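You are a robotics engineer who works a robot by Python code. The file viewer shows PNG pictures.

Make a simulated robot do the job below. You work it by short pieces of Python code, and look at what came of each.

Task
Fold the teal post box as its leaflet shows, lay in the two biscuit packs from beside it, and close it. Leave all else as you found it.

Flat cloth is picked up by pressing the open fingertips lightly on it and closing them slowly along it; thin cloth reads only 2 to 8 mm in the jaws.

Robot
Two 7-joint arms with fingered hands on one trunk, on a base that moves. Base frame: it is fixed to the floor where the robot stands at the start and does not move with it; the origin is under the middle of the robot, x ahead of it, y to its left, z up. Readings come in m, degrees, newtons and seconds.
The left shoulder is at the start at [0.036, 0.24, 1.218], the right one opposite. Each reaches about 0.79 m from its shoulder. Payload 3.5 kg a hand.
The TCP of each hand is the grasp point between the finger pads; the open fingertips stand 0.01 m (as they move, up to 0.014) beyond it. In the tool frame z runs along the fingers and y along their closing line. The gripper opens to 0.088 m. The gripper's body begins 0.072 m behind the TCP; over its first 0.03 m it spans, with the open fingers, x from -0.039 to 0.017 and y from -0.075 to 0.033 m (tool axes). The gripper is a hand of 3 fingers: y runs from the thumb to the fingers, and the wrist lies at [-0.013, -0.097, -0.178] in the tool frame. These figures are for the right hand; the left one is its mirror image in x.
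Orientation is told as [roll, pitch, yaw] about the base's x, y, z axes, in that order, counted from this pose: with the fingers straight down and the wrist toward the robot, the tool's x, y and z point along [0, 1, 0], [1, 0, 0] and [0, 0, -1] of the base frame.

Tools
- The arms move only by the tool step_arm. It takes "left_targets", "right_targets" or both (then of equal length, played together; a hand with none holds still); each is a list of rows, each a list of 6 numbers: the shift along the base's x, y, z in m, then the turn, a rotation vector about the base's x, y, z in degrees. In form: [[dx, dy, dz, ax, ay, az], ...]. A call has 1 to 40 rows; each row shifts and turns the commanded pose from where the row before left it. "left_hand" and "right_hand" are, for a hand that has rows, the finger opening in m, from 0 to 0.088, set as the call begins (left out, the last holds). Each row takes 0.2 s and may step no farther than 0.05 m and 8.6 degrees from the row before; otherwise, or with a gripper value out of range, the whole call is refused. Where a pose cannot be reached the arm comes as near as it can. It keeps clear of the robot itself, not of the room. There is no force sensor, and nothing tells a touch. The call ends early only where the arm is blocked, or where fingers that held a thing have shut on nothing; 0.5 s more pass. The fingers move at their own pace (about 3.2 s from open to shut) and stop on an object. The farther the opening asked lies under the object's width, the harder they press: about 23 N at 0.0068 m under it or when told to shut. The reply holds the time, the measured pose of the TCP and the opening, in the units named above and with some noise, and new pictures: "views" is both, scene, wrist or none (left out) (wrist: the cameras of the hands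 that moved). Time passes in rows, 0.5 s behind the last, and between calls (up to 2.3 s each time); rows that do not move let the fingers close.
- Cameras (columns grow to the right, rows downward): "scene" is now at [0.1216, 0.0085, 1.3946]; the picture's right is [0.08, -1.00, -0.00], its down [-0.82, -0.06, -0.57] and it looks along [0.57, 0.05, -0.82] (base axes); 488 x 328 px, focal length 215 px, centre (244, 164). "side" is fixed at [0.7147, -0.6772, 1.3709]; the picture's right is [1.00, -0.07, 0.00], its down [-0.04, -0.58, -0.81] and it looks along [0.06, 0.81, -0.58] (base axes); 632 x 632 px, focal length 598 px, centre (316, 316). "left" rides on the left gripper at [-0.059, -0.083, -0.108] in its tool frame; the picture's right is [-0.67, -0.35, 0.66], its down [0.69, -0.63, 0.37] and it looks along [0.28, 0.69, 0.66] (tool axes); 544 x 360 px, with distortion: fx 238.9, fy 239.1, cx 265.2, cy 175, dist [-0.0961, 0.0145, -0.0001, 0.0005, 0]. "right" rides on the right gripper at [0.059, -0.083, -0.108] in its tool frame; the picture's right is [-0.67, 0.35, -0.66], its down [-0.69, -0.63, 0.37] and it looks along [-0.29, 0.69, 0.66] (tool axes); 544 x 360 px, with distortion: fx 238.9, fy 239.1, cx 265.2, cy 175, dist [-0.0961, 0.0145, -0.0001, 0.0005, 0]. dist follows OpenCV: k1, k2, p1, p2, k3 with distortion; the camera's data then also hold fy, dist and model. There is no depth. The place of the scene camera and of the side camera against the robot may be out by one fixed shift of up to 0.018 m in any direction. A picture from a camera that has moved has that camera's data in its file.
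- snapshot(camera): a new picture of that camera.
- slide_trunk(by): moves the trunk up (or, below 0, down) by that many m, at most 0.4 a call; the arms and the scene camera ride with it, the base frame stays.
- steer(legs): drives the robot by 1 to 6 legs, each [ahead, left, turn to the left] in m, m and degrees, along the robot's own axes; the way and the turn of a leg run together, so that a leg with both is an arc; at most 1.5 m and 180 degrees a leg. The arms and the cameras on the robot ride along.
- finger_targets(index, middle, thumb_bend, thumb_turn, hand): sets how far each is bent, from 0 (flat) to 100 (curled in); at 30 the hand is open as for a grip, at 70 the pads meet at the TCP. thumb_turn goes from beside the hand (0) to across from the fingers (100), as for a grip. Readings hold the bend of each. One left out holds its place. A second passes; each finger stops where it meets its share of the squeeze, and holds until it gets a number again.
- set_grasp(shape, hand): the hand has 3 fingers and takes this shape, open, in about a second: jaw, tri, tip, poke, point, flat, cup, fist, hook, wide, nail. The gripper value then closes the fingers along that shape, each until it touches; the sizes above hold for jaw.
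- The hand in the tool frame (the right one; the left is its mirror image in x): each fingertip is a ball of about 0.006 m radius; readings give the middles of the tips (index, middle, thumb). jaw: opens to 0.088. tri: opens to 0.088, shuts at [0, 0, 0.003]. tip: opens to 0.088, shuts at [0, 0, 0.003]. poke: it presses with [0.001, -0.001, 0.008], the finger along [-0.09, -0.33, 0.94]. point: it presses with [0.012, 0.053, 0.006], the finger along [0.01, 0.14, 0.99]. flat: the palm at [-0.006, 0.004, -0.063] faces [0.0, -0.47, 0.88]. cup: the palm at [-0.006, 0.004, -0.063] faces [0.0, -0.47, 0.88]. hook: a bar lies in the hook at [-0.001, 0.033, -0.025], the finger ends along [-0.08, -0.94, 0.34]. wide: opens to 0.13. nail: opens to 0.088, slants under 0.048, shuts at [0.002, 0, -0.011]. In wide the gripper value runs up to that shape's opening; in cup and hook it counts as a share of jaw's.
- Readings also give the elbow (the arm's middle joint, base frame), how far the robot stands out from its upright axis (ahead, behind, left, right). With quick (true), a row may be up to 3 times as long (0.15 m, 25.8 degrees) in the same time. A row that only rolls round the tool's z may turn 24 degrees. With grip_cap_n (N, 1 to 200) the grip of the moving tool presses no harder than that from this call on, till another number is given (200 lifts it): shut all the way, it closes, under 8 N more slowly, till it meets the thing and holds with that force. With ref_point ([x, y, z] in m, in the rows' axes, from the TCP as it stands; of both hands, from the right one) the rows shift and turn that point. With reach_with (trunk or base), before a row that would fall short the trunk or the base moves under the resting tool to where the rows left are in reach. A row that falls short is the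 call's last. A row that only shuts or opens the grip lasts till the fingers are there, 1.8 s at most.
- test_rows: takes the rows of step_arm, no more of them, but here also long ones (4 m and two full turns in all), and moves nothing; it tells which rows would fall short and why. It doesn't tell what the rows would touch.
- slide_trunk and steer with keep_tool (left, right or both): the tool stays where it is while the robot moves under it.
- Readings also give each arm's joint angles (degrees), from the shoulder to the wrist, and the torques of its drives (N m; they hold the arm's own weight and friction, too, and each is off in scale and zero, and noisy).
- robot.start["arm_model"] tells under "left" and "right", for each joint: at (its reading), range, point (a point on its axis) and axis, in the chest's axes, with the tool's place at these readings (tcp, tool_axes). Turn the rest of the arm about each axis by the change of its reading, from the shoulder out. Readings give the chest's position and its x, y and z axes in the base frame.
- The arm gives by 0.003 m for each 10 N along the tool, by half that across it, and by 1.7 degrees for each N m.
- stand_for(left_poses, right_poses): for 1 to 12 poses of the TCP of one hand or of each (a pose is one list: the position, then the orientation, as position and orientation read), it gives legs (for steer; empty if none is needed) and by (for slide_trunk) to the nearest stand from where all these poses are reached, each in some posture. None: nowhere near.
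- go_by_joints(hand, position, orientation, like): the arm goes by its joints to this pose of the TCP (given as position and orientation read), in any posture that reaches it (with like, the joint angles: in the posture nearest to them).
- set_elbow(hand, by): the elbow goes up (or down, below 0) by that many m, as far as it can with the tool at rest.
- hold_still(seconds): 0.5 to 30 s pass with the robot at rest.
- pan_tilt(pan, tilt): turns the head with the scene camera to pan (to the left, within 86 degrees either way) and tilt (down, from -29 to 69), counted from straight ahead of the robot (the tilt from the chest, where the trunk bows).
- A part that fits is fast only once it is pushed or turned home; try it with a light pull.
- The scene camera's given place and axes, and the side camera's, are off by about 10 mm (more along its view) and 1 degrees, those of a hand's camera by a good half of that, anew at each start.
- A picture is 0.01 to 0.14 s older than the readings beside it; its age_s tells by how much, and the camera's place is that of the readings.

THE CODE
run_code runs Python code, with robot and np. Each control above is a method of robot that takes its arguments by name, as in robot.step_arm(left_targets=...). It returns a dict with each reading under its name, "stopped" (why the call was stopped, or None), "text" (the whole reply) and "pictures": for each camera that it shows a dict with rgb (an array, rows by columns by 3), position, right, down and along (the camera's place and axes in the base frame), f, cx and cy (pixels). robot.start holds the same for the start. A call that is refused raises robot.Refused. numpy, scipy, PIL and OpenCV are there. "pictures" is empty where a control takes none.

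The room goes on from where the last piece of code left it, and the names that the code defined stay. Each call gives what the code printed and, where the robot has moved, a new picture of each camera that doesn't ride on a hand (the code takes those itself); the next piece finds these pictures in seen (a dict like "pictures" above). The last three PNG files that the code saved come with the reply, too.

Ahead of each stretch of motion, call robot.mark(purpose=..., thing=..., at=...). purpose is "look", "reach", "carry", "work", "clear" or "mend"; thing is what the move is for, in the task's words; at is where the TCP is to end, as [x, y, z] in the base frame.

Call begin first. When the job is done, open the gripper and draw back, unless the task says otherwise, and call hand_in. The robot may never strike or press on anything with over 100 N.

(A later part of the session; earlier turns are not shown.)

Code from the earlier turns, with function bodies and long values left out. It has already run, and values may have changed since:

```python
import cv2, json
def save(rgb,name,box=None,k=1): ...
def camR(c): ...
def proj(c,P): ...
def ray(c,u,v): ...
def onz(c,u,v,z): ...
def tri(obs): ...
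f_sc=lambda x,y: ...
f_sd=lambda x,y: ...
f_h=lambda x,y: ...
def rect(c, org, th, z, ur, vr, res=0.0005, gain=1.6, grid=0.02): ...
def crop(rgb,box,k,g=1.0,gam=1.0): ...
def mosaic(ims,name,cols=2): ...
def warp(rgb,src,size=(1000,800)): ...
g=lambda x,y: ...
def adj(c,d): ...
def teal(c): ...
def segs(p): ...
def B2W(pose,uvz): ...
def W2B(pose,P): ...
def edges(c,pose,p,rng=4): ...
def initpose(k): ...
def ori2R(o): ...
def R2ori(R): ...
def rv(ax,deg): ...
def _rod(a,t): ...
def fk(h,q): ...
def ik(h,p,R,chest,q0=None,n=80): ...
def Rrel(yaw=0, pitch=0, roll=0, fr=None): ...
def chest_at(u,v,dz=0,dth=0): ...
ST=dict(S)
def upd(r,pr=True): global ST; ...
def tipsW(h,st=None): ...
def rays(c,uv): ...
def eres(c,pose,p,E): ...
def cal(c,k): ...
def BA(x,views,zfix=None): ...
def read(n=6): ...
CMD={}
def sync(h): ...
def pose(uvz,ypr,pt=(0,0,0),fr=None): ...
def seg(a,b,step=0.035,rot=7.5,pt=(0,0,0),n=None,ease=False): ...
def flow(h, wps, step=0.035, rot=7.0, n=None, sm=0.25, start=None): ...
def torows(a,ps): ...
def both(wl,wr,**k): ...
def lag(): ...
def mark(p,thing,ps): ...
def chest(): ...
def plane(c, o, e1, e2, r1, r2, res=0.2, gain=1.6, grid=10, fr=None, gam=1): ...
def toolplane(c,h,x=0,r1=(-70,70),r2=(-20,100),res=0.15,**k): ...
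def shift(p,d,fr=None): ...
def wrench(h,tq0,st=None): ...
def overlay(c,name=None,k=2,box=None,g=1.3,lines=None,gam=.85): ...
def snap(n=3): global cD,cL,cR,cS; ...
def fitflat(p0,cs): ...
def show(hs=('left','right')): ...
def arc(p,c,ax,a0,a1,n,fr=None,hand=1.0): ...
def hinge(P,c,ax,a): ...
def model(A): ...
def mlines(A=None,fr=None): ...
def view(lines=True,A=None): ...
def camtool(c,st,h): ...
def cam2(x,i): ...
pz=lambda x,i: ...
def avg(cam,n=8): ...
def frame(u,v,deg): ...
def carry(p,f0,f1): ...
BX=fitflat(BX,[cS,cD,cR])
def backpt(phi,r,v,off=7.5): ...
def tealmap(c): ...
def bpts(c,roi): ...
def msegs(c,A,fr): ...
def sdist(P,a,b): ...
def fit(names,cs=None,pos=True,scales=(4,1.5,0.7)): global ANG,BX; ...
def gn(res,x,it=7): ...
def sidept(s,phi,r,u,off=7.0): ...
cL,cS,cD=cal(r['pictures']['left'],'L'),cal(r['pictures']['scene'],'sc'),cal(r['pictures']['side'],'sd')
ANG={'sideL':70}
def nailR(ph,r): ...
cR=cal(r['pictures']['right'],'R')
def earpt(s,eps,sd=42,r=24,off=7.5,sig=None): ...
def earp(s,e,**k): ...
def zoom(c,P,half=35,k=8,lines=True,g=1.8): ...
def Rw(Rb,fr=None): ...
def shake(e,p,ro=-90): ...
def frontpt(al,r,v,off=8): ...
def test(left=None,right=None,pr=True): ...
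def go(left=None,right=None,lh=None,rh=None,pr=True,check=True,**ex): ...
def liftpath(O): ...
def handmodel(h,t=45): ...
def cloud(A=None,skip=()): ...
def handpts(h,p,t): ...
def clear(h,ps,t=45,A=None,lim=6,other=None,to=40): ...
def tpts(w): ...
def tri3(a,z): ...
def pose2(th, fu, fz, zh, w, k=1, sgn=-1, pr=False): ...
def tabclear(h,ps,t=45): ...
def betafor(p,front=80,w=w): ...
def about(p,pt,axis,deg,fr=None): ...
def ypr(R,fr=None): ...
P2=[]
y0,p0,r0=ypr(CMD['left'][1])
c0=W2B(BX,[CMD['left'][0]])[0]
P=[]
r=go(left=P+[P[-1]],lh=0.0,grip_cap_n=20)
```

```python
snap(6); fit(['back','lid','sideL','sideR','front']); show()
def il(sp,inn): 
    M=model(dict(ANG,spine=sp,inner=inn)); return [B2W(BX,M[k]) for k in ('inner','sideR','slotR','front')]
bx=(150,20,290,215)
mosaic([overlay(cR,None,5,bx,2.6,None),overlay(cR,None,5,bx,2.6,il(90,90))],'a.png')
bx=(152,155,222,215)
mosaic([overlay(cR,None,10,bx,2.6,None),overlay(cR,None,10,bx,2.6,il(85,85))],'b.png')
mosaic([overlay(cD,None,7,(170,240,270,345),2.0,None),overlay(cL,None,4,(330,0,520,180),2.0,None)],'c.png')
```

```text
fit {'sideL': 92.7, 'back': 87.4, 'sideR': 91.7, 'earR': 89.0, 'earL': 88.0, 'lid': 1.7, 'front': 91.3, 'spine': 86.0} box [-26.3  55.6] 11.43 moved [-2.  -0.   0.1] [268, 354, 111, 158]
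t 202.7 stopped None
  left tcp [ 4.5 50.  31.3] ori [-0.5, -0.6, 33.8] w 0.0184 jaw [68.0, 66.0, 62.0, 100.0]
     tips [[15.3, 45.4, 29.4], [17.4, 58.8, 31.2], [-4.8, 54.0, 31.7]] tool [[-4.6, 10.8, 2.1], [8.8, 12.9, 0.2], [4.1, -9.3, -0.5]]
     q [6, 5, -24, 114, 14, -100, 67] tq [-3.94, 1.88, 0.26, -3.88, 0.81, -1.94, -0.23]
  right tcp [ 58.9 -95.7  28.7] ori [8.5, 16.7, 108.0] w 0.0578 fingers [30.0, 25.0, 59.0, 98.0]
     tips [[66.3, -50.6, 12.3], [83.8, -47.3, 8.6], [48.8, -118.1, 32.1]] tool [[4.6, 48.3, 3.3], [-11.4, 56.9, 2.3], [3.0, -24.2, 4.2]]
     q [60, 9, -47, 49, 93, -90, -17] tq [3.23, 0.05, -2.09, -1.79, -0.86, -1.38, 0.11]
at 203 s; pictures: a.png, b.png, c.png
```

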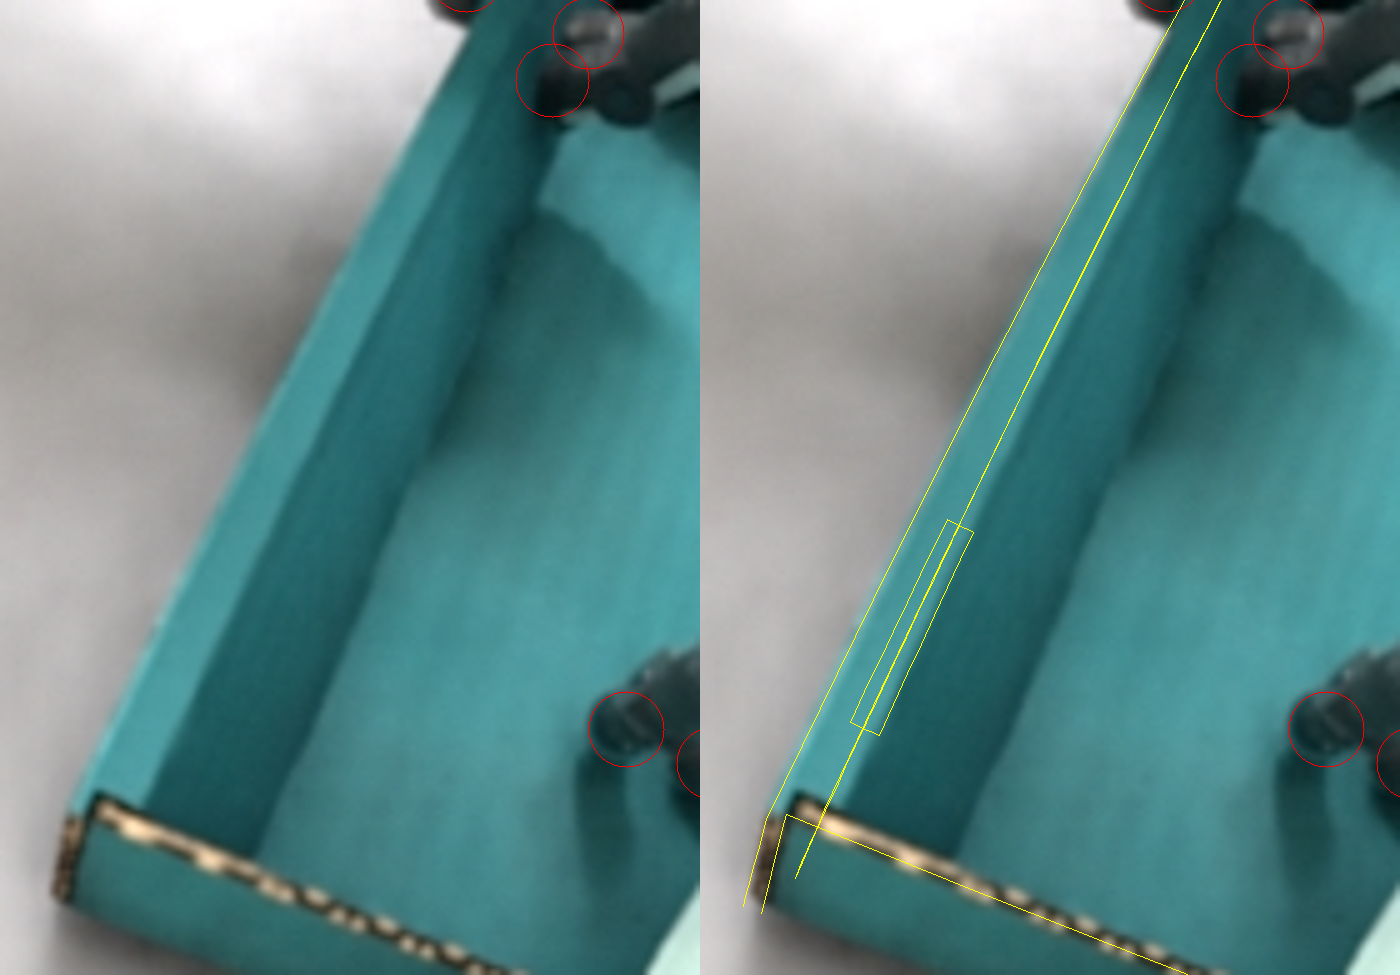

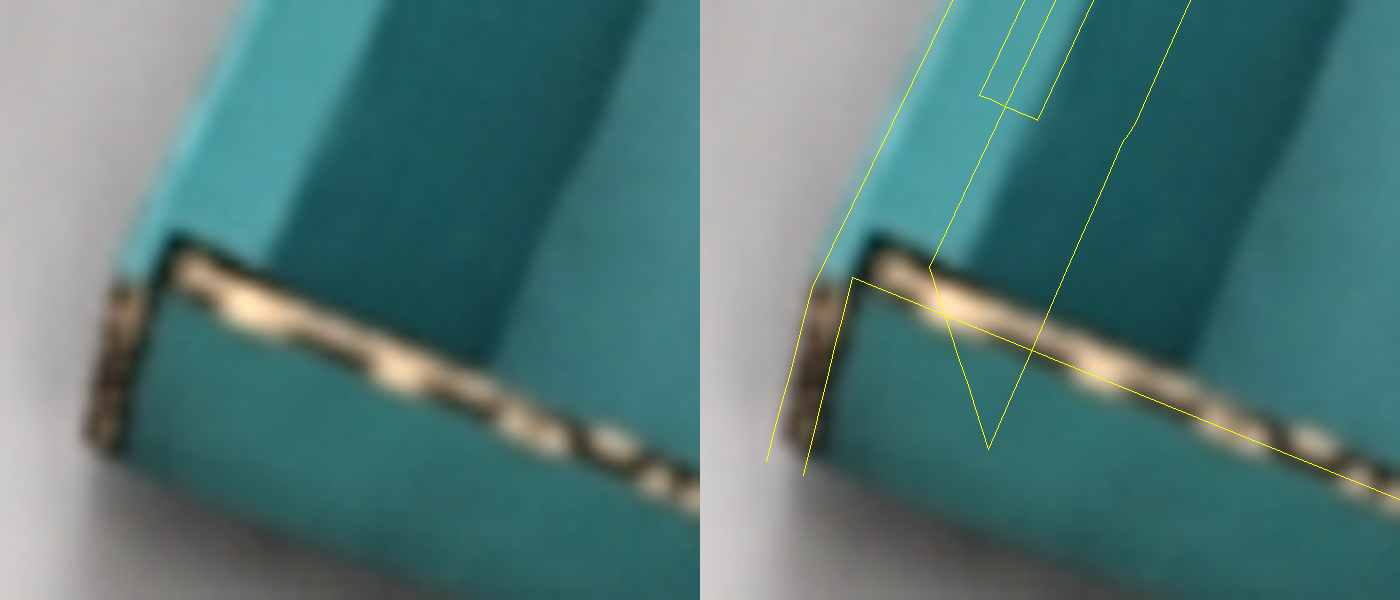

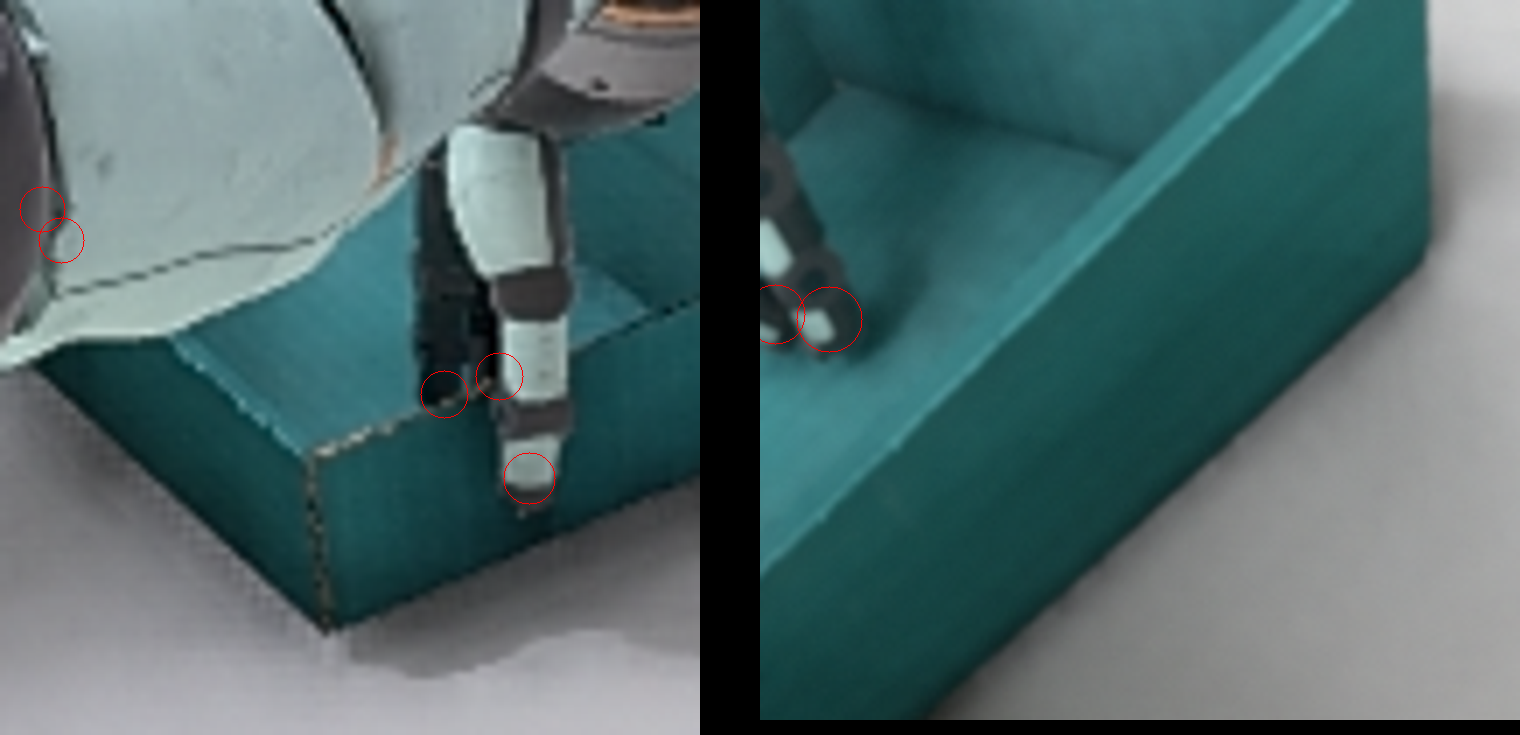

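```python
BX[:2]=B2W(BX,[(1.0,0.5,0)])[0][:2]
p=shift(CMD['left'],(-1.5,-2,9.5)); P=seg(CMD['left'],p,n=3)
mark('work','inner wall of the teal post box',p)
r=go(left=P+[p,p],lh=0.0,grip_cap_n=35)
snap(4)
bx=(150,0,290,215)
mosaic([overlay(cR,None,4,bx,2.6,None),overlay(cR,None,4,bx,2.6,il(90,90))],'a.png')
```

```text
t 203.9 stopped None
  left tcp [ 2.4 50.  33.8] ori [-0.3, -0.1, 33.8] w 0.0153 jaw [68.0, 66.0, 63.0, 100.0]
     tips [[12.6, 47.2, 32.3], [14.1, 59.5, 31.9], [-6.9, 54.0, 34.3]] tool [[-2.8, 10.2, 1.5], [9.5, 11.7, 1.9], [4.1, -9.3, -0.5]]
     q [8, 9, -27, 115, 18, -103, 73] tq [4.26, 0.28, 1.37, 2.99, -0.2, -0.96, -0.17]
  lag left [-1.  -0.8  2.3] [-0.27 -0.16  0.14]
  lag right [2.6 2.2 8.6] [ 1.9  -0.9  -0.02]
at 204 s; pictures: scene, side, a.png
```

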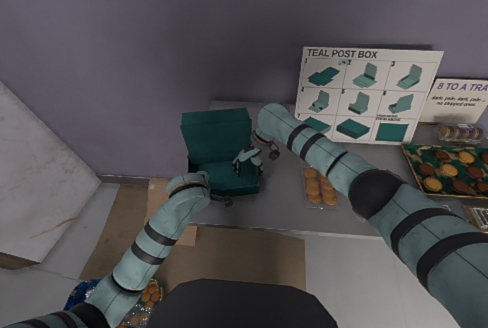

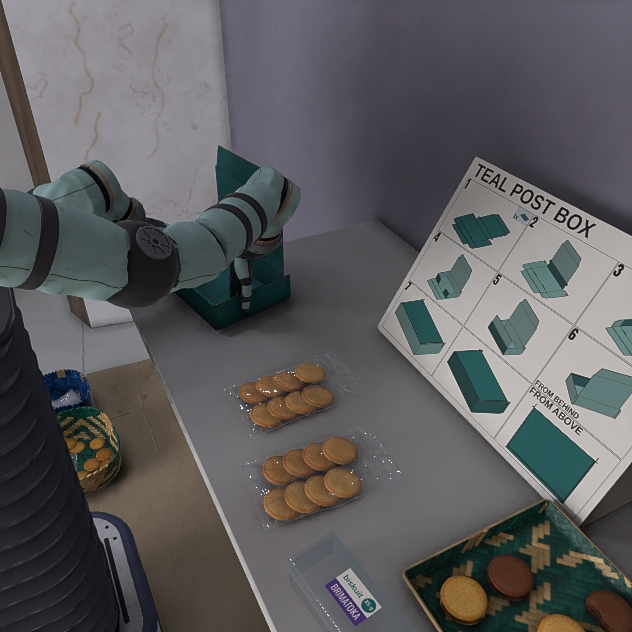

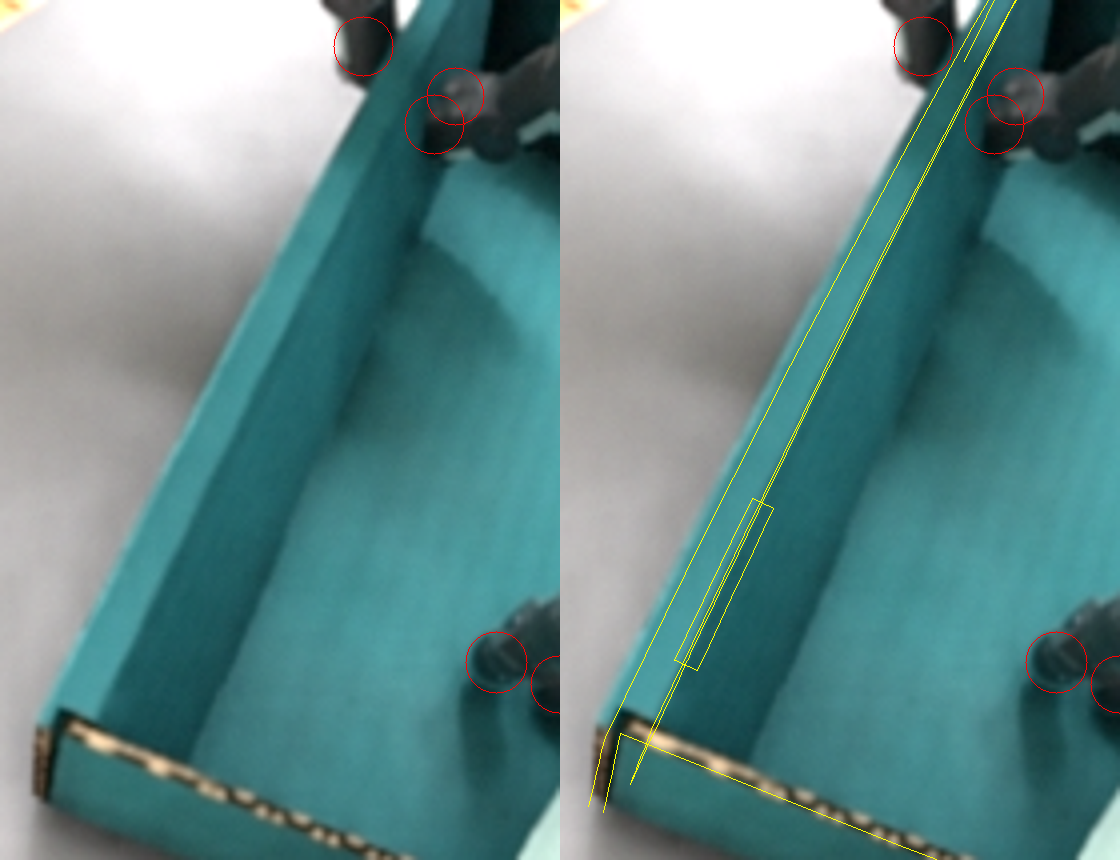

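```python
P=[pose(x,(0,0,0)) for x in [(5,51,32),(7,52,30),(8,54,25),(8.5,56,20),(8.5,56,17.5)]]
mark('work','inner wall of the teal post box',P[-1])
r=go(left=P,lh=0.024)
snap(2); mosaic([overlay(cR,None,4,bx,2.6,None),overlay(cL,None,3,(150,80,400,360),2.0,None)],'a.png')
```

```text
t 205.3 stopped None
  left tcp [ 5.9 58.2 19.5] ori [-0.2, 0.1, 33.8] w 0.0268 jaw [60.0, 60.0, 58.0, 100.0]
     tips [[23.8, 53.9, 17.3], [22.6, 68.2, 17.4], [-9.6, 60.0, 18.3]] tool [[-4.3, 17.9, 2.2], [10.0, 16.7, 2.0], [1.9, -15.5, 1.2]]
     q [9, 13, -29, 112, 19, -100, 76] tq [5.45, 0.5, 1.04, 3.92, -0.09, 0.16, -0.07]
  lag left [-2.9  1.6  2. ] [-0.22  0.06  0.08]
  lag right [2.4 2.5 8.7] [ 1.9  -0.9  -0.12]
at 206 s; pictures: scene, side, a.png
```

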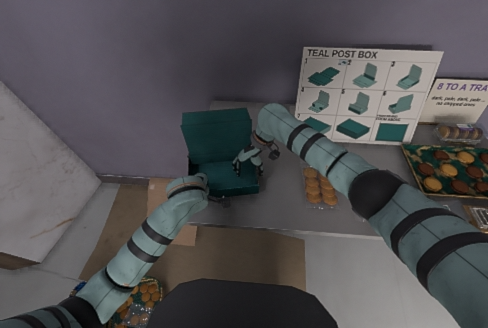

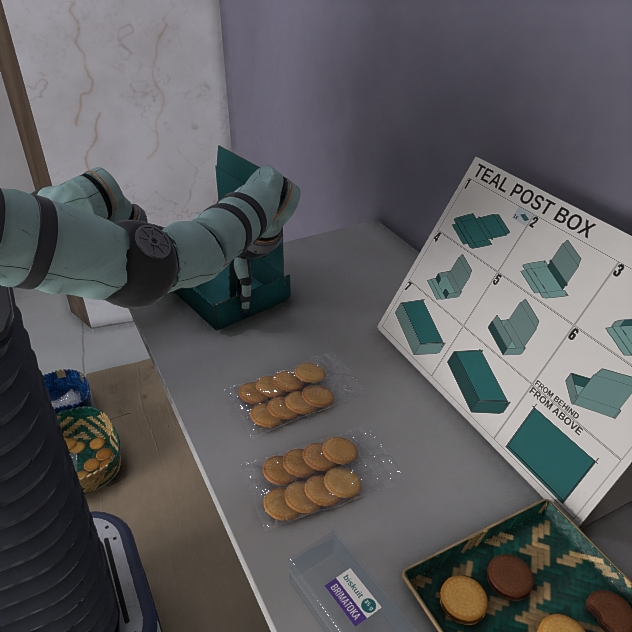

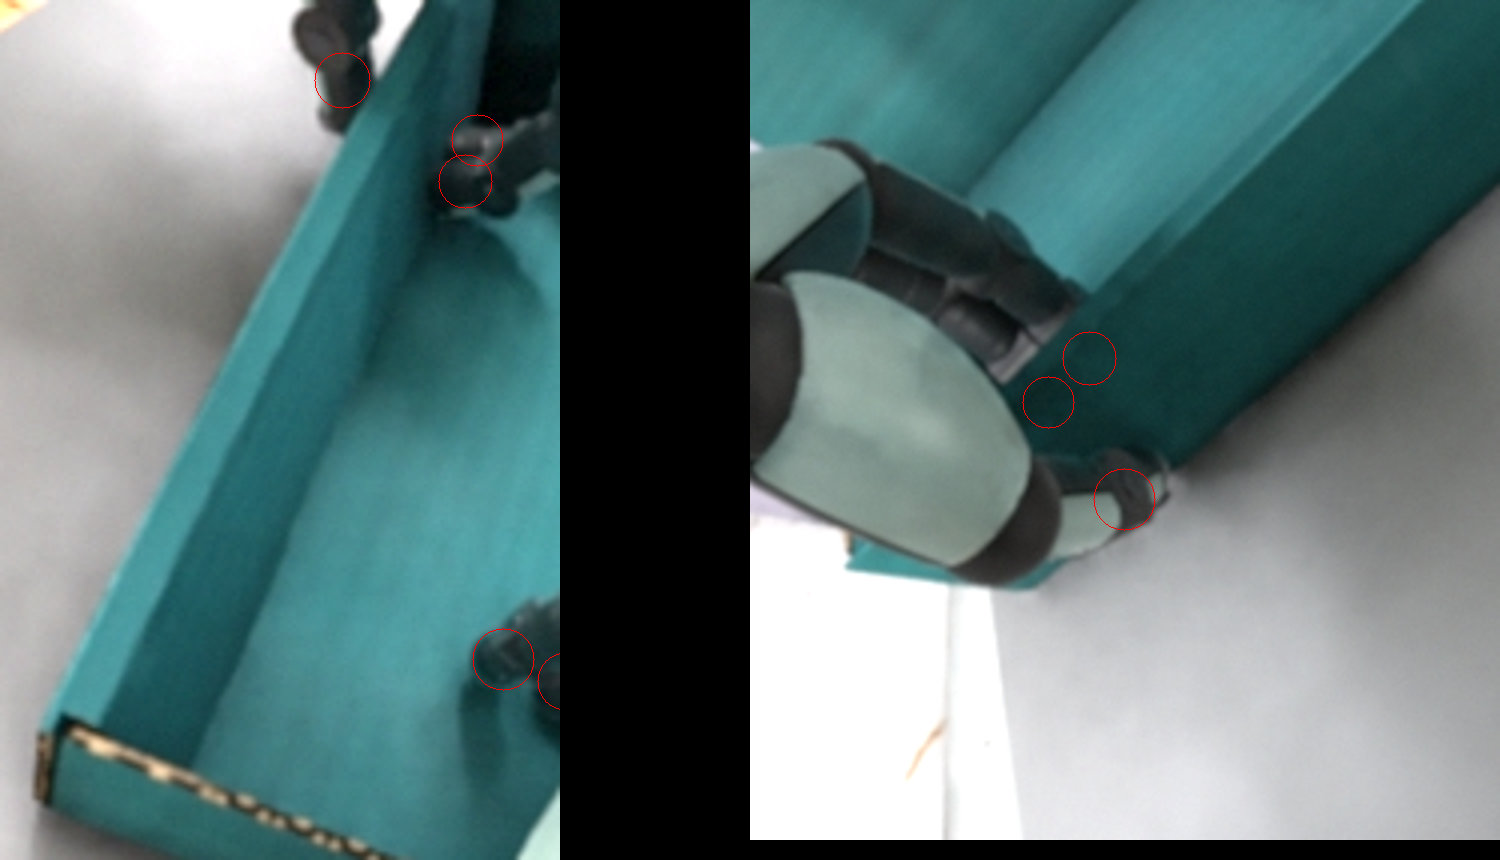

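```python
P=[pose(x,(0,0,0)) for x in [(8,56,14.5),(7,56,13.5),(6,56,13.5),(5,56,14),(4.5,56,14),(4.5,56,14),(4.5,56,14)]]
r=go(left=P,lh=0.0,grip_cap_n=35); print([l for l in r['text'].split('\n') if 'click' in l.lower() or 'sound' in l.lower()])
snap(3); mosaic([overlay(cR,None,4,bx,2.6,None),overlay(cL,None,3,(150,80,400,360),2.0,None)],'a.png')
```

```text
t 207.2 stopped None
  left tcp [ 2.1 57.7 17.4] ori [-0.1, -0.2, 33.9] w 0.0175 jaw [66.0, 64.0, 63.0, 100.0]
     tips [[14.9, 52.7, 15.8], [16.4, 66.6, 15.8], [-6.6, 58.5, 17.3]] tool [[-5.0, 12.7, 1.7], [8.9, 14.3, 1.6], [0.8, -8.7, 0.1]]
     q [8, 13, -30, 112, 18, -100, 76] tq [4.61, -0.6, 0.03, 2.81, 0.68, 0.52, 0.02]
  lag left [-2.7  1.2  3.4] [-0.06 -0.22  0.18]
  lag right [2.3 3.3 8.7] [ 1.8  -0.89 -0.12]
[]
at 211 s; pictures: scene, side, a.png
```

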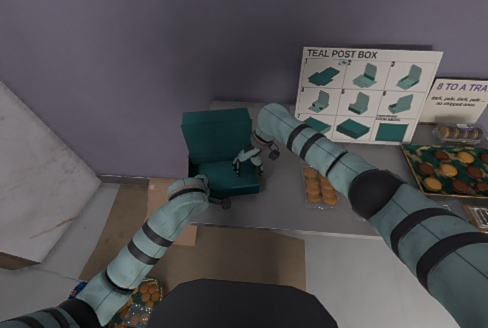

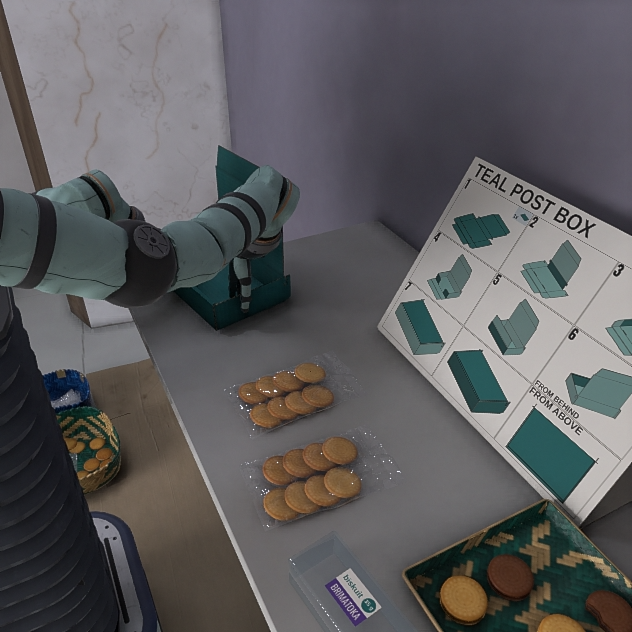

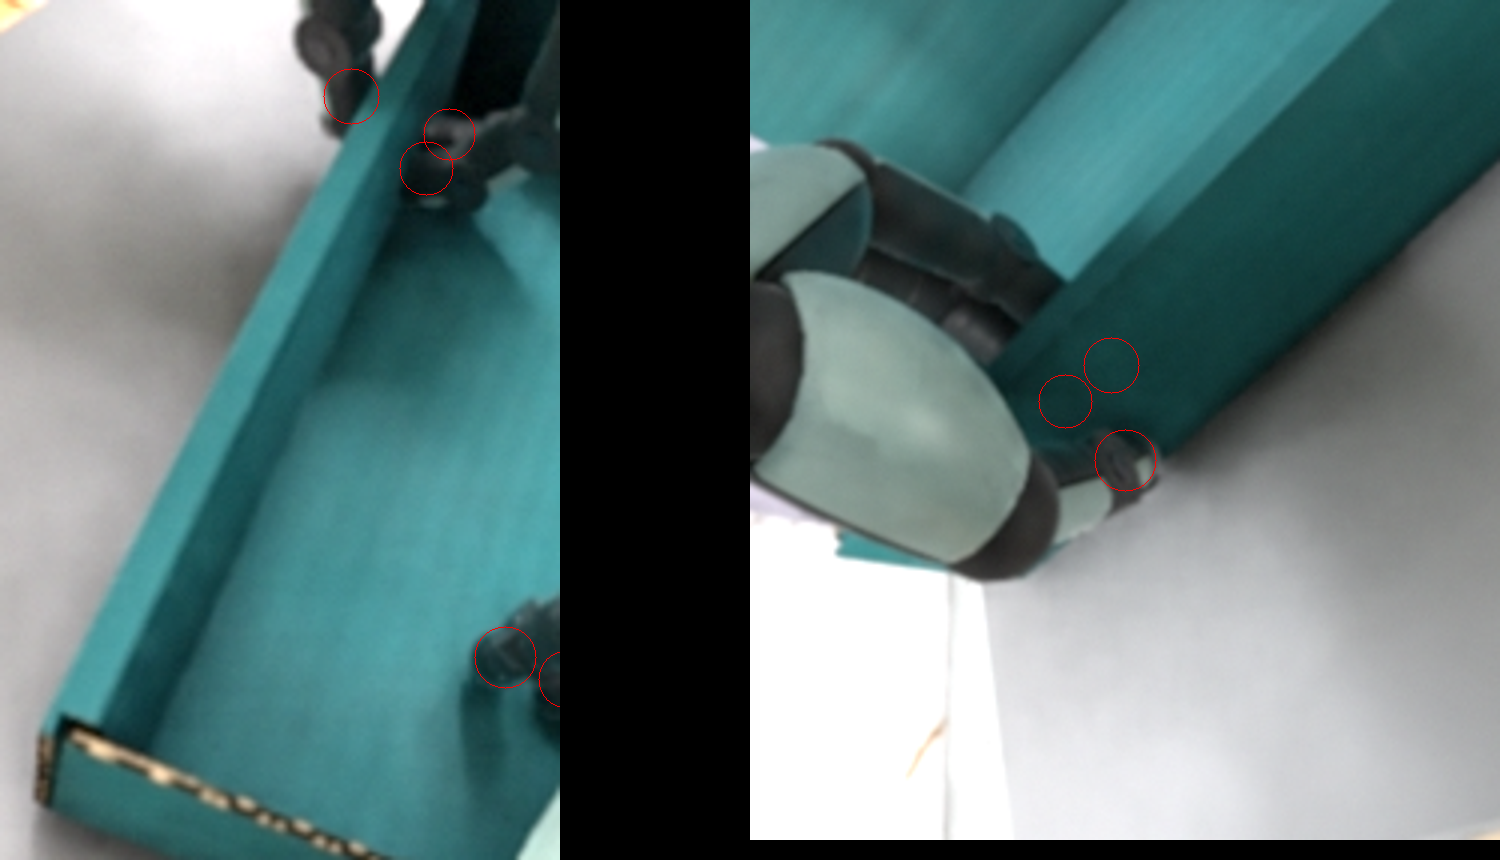

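```python
def prof(c,z,v0,v1,us=np.arange(-8,30,0.25)):
    out=[]
    for u in us:
        q=proj(c,B2W(BX,[(u,v,z) for v in np.linspace(v0,v1,25)])).astype(np.float32)
        out.append(cv2.remap(c['rgb'].astype(np.float32),q[:,0:1],q[:,1:2],cv2.INTER_LINEAR)[:,0].mean(0))
    return us,np.array(out)
def edges(c,z,v0,v1):
    us,I=prof(c,z,v0,v1); g=np.gradient(cv2.GaussianBlur(I[:,1:2],(1,5),0)[:,0]); 
    return [(float(us[i]),round(float(g[i]),1)) for i in range(2,len(us)-2) if abs(g[i])>0.7 and abs(g[i])>=abs(g[i-2:i+3]).max()]
def foot():
    for v0,v1 in ((-74,-45),(-30,0),(0,25)): print((v0,v1),'floor',edges(cR,2,v0,v1),' top',edges(cR,51,v0,v1))
foot(); snap(3); foot()
print(r['text'])
mosaic([overlay(cR,None,4,bx,2.6,None),overlay(cR,None,4,bx,2.6,il(90,90))],'a.png')
```

```text
(-74, -45) floor [(-5.0, -1.2), (2.75, -3.5), (12.75, 1.7)]  top [(-1.25, -1.0), (4.25, -4.1), (11.25, 1.6), (13.5, 0.8)]
(-30, 0) floor [(-5.75, 0.7), (2.75, -3.0)]  top [(-6.75, -0.7), (-4.75, -0.9), (-1.75, 1.3), (4.25, -3.1), (11.0, -1.5)]
(0, 25) floor [(-5.5, 2.4), (2.5, -2.7), (12.25, -1.1)]  top [(-6.0, -2.4), (-1.75, 2.4), (4.25, -2.4), (7.75, -0.8), (14.75, 0.9), (17.75, -0.8), (24.25, 2.1)]
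(-74, -45) floor [(-5.25, -1.1), (2.75, -3.2), (7.0, -0.8), (10.0, 1.8)]  top [(-1.5, -1.1), (4.0, -3.9), (9.0, 1.5), (12.5, 0.8)]
(-30, 0) floor [(2.75, -2.8)]  top [(-7.25, -0.8), (-4.75, -0.8), (-2.0, 2.0), (4.0, -3.2), (9.0, -2.0)]
(0, 25) floor [(-5.75, 2.6), (2.5, -2.6), (9.5, -1.4)]  top [(-7.0, -2.5), (-2.0, 2.6), (4.0, -2.7), (8.25, -1.3), (13.25, 0.9), (23.0, 2.4)]
time: 207.2
left_position: [0.5186, 0.2284, 0.8171]
left_orientation: [-0.1, -0.2, 33.9]
left_width: 0.0175
left_shape: jaw
left_bend: [66.0, 64.0, 63.0, 100.0]
left_fingertips: [[-0.005, 0.0127, 0.0017], [0.0089, 0.0143, 0.0016], [0.0008, -0.0087, 0.0001]]
left_joint angles: [8.5, 13.4, -29.7, 112.4, 18.2, -99.8, 76.3]
left_joint torques: [4.61, -0.6, 0.03, 2.81, 0.68, 0.52, 0.02]
left_elbow: [0.1589, 0.2473, 0.9283]
right_position: [0.6499, 0.1337, 0.8285]
right_orientation: [8.6, 16.8, 108.0]
right_width: 0.0578
right_shape: fingers
right_bend: [30.0, 26.0, 59.0, 98.0]
right_fingertips: [[0.0046, 0.0483, 0.0033], [-0.0095, 0.0566, 0.0023], [0.003, -0.0242, 0.0042]]
right_joint angles: [59.7, 9.1, -46.9, 49.2, 93.1, -90.4, -16.9]
right_joint torques: [3.57, -0.11, -2.44, -1.38, -0.89, -1.25, 0.17]
right_elbow: [0.5566, -0.1421, 1.0652]
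left joints allow a turn about the tool's z of: [310.0, -30.0]
trunk travel left (down, up): [-0.295, 0.159]
robot x, y, heading: [0.1948, -0.0547, 22.4]
stands out: [0.587, 0.263, 0.36, 0.304]
chest position: [0.1846, -0.0584, 1.2242]
chest axes: [[0.9227, 0.3796, -0.0675], [-0.3805, 0.9248, -0.0001], [0.0624, 0.0258, 0.9977]]
head pan, tilt: [4.4, 51.4]
at 211 s; pictures: a.png
```

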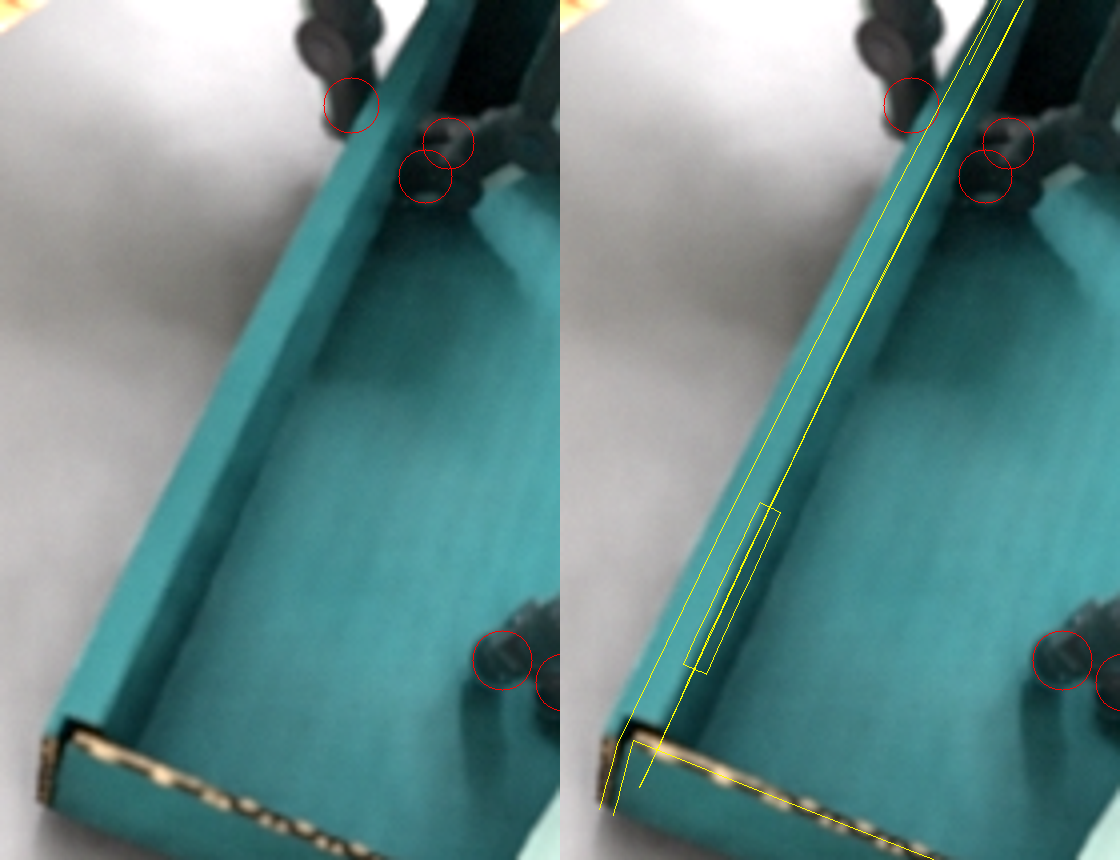

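```python
p=shift(CMD['left'],(-1.5,0,2)); P=seg(CMD['left'],p,n=6)+[p]*12
r=go(left=P,lh=0.0,grip_cap_n=45); print([l for l in r['text'].split('\n') if not l.startswith(('left','right','chest','trunk','robot','stands','head'))])
snap(3); foot(); mosaic([overlay(cR,None,4,bx,2.6,None),overlay(cL,None,3,(150,80,400,360),2.0,None)],'a.png')
```

```text
t 215.0 stopped None
  left tcp [ 0.1 57.5 16.9] ori [-0.1, 0.1, 33.9] w 0.0109 jaw [70.0, 69.0, 66.0, 100.0]
     tips [[8.3, 53.2, 15.7], [9.2, 66.0, 14.2], [-4.3, 57.9, 16.4]] tool [[-4.3, 8.2, 1.2], [8.5, 9.2, 2.7], [0.4, -4.4, 0.5]]
     q [8, 13, -30, 113, 18, -100, 76] tq [7.63, -0.35, 1.81, 4.65, -0.31, 0.56, 0.08]
  lag left [-3.2  0.9  0.9] [-0.12  0.08  0.18]
  lag right [2.5 3.2 8.7] [ 1.8  -0.89 -0.12]
['time: 215.0']
(-74, -45) floor [(-4.0, -1.4), (4.0, -4.2)]  top [(-0.5, -1.0), (5.25, -4.3), (12.75, 0.7)]
(-30, 0) floor [(-4.5, 0.7), (4.25, -3.4)]  top [(-6.0, -0.8), (-3.5, -0.8), (-0.5, 1.7), (5.75, -5.8)]
(0, 25) floor [(-4.0, 2.7), (4.75, -4.1)]  top [(-6.25, -2.2), (-0.75, 2.4), (6.25, -4.6), (10.75, 1.0), (20.25, 1.9), (22.75, 0.9)]
at 215 s; pictures: scene, side, a.png
```

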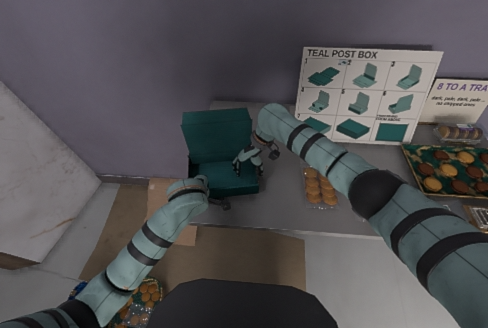

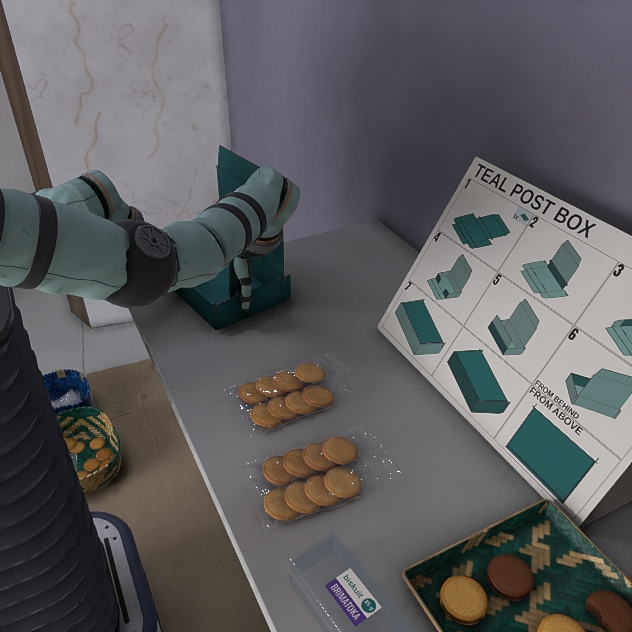

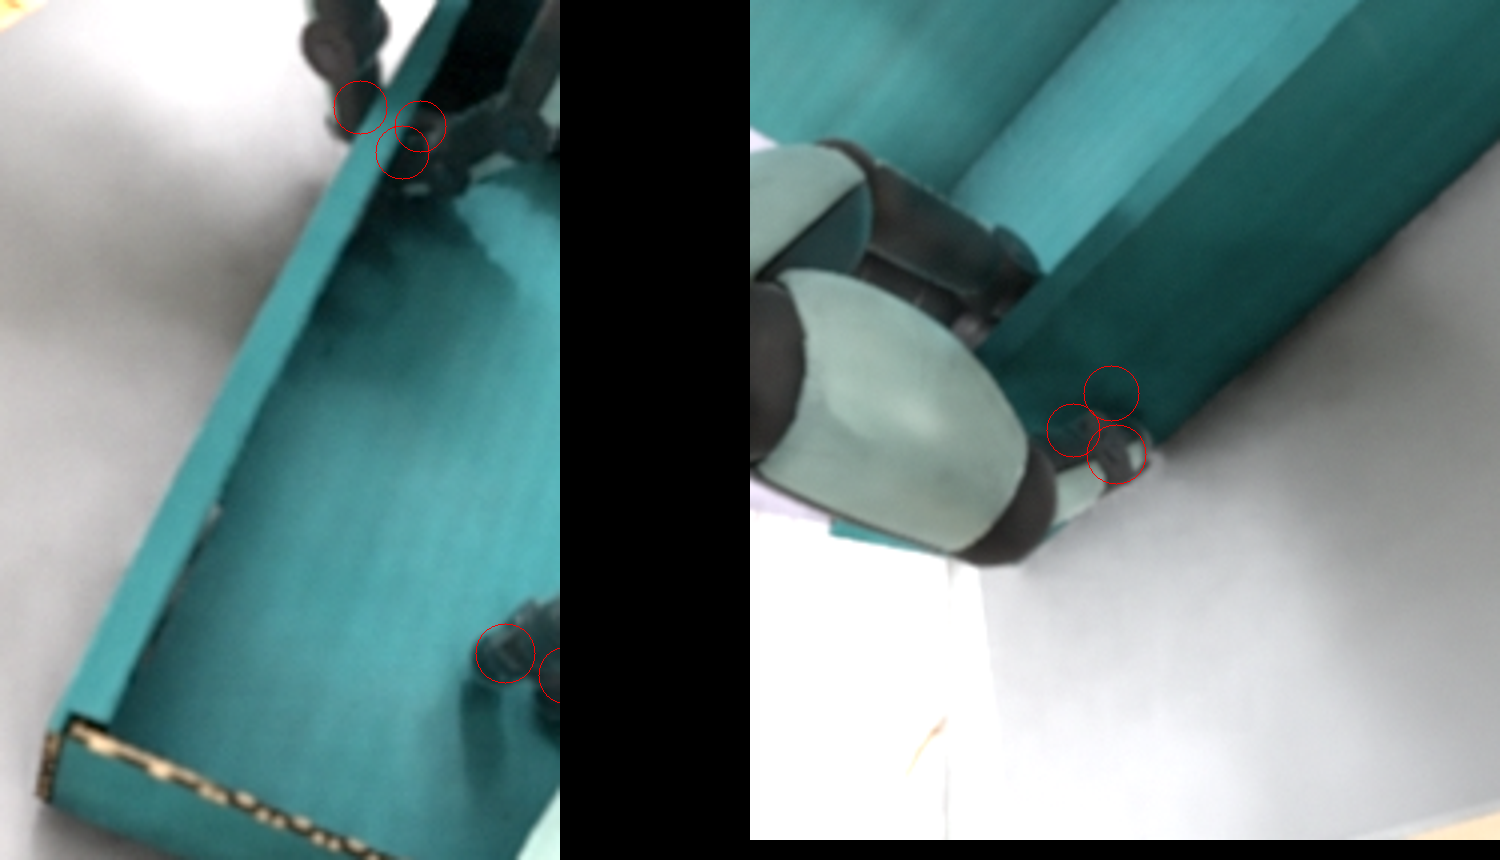

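```python
fit(['back','lid','sideL','sideR','front']); ANG.update(spine=90); foot()
print(ypr(CMD['right'][1]))
MT=(-9,50,3)
a=shift(CMD['right'],(0,-3,14)); b=shift(CMD['right'],(-12,-5,56)); c=pose((3.5,-58,66),(72,-10,12),MT)
PR=flow('right',[a,b,c],step=0.016,rot=4); print(len(PR))
pl=shift(CMD['left'],(1,0,-3)); PL=seg(CMD['left'],pl,n=3)
clear('right',PR[3:],t=49,lim=5,other=[pl],to=10)
mark('reach','top of the inner wall',c); go(left=PL,right=PR)
snap(3); foot(); view()
```

```text
fit {'sideL': 91.9, 'back': 87.4, 'sideR': 91.3, 'earR': 89.0, 'earL': 88.0, 'lid': 1.5, 'front': 91.2, 'spine': 86.0} box [-25.3  56.4] 11.01 moved [ 0.2  0.  -0.4] [197, 342, 115, 153]
(-74, -45) floor [(-4.0, -1.4), (4.25, -4.2), (6.5, 0.7)]  top [(-0.25, -1.0), (5.5, -4.3)]
(-30, 0) floor [(-4.5, 0.8), (4.25, -3.4)]  top [(-6.25, -0.8), (-3.5, -0.8), (-0.5, 1.6), (5.75, -5.9)]
(0, 25) floor [(-4.5, 2.7), (4.5, -4.1)]  top [(-6.5, -2.1), (-1.0, 2.3), (6.0, -4.6), (10.5, 1.0), (20.0, 2.0)]
[ 72.0364 -18.8938   8.903 ]
10
0 idx [ 54 -55  47] thb [  35 -146   78] []
1 idx [ 48 -56  58] thb [  29 -147   89] []
2 idx [ 35 -55  61] thb [  15 -147   89] []
3 idx [ 22 -55  64] thb [   1 -148   88] []
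4 idx [  9 -55  66] thb [ -12 -148   87] []
5 idx [ -1 -55  68] thb [ -23 -149   86] []
6 idx [-10 -55  69] thb [ -31 -149   86] []
t 218.1 stopped None
  left tcp [ 3.7 55.9 16.6] ori [-0.2, 0.0, 33.9] w 0.0112 jaw [70.0, 69.0, 66.0, 100.0]
     tips [[11.9, 51.7, 15.4], [12.9, 65.8, 15.6], [-0.7, 56.2, 16.1]] tool [[-4.3, 8.2, 1.2], [9.8, 9.3, 1.0], [0.4, -4.4, 0.5]]
     q [8, 13, -30, 112, 18, -100, 76] tq [3.73, 0.41, 0.71, 1.97, 0.4, 0.01, -0.05]
  right tcp [ -20.9 -102.7   77.7] ori [12.4, 10.5, 107.2] w 0.0578 fingers [30.0, 24.0, 60.0, 98.0]
     tips [[-12.9, -56.1, 66.7], [3.5, -49.9, 64.0], [-31.4, -125.1, 78.7]] tool [[4.6, 48.3, 3.3], [-9.2, 59.1, 1.0], [3.0, -24.2, 4.2]]
     q [48, 24, -46, 86, 100, -97, 3] tq [11.62, 2.31, 4.3, 2.84, 0.36, 0.28, 0.13]
  lag left [ 0.3 -0.   3.6] [-0.2  -0.04  0.18]
  lag right [-3.2 -1.  -1.6] [-0.7   0.28 -0.23]
(-74, -45) floor [(0.5, -2.9), (21.75, 0.9), (27.75, 3.5)]  top [(7.25, 2.2), (10.5, 1.5), (15.5, 1.2), (18.0, 1.0), (23.0, 0.7)]
(-30, 0) floor [(0.25, -1.8), (29.25, 0.8)]  top [(0.5, 1.7), (6.5, -1.0)]
(0, 25) floor [(0.25, -1.0)]  top [(0.5, 1.7), (7.0, -2.3), (11.0, 1.1)]
at 218 s; pictures: scene, side, a.png, b.png, c.png
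```

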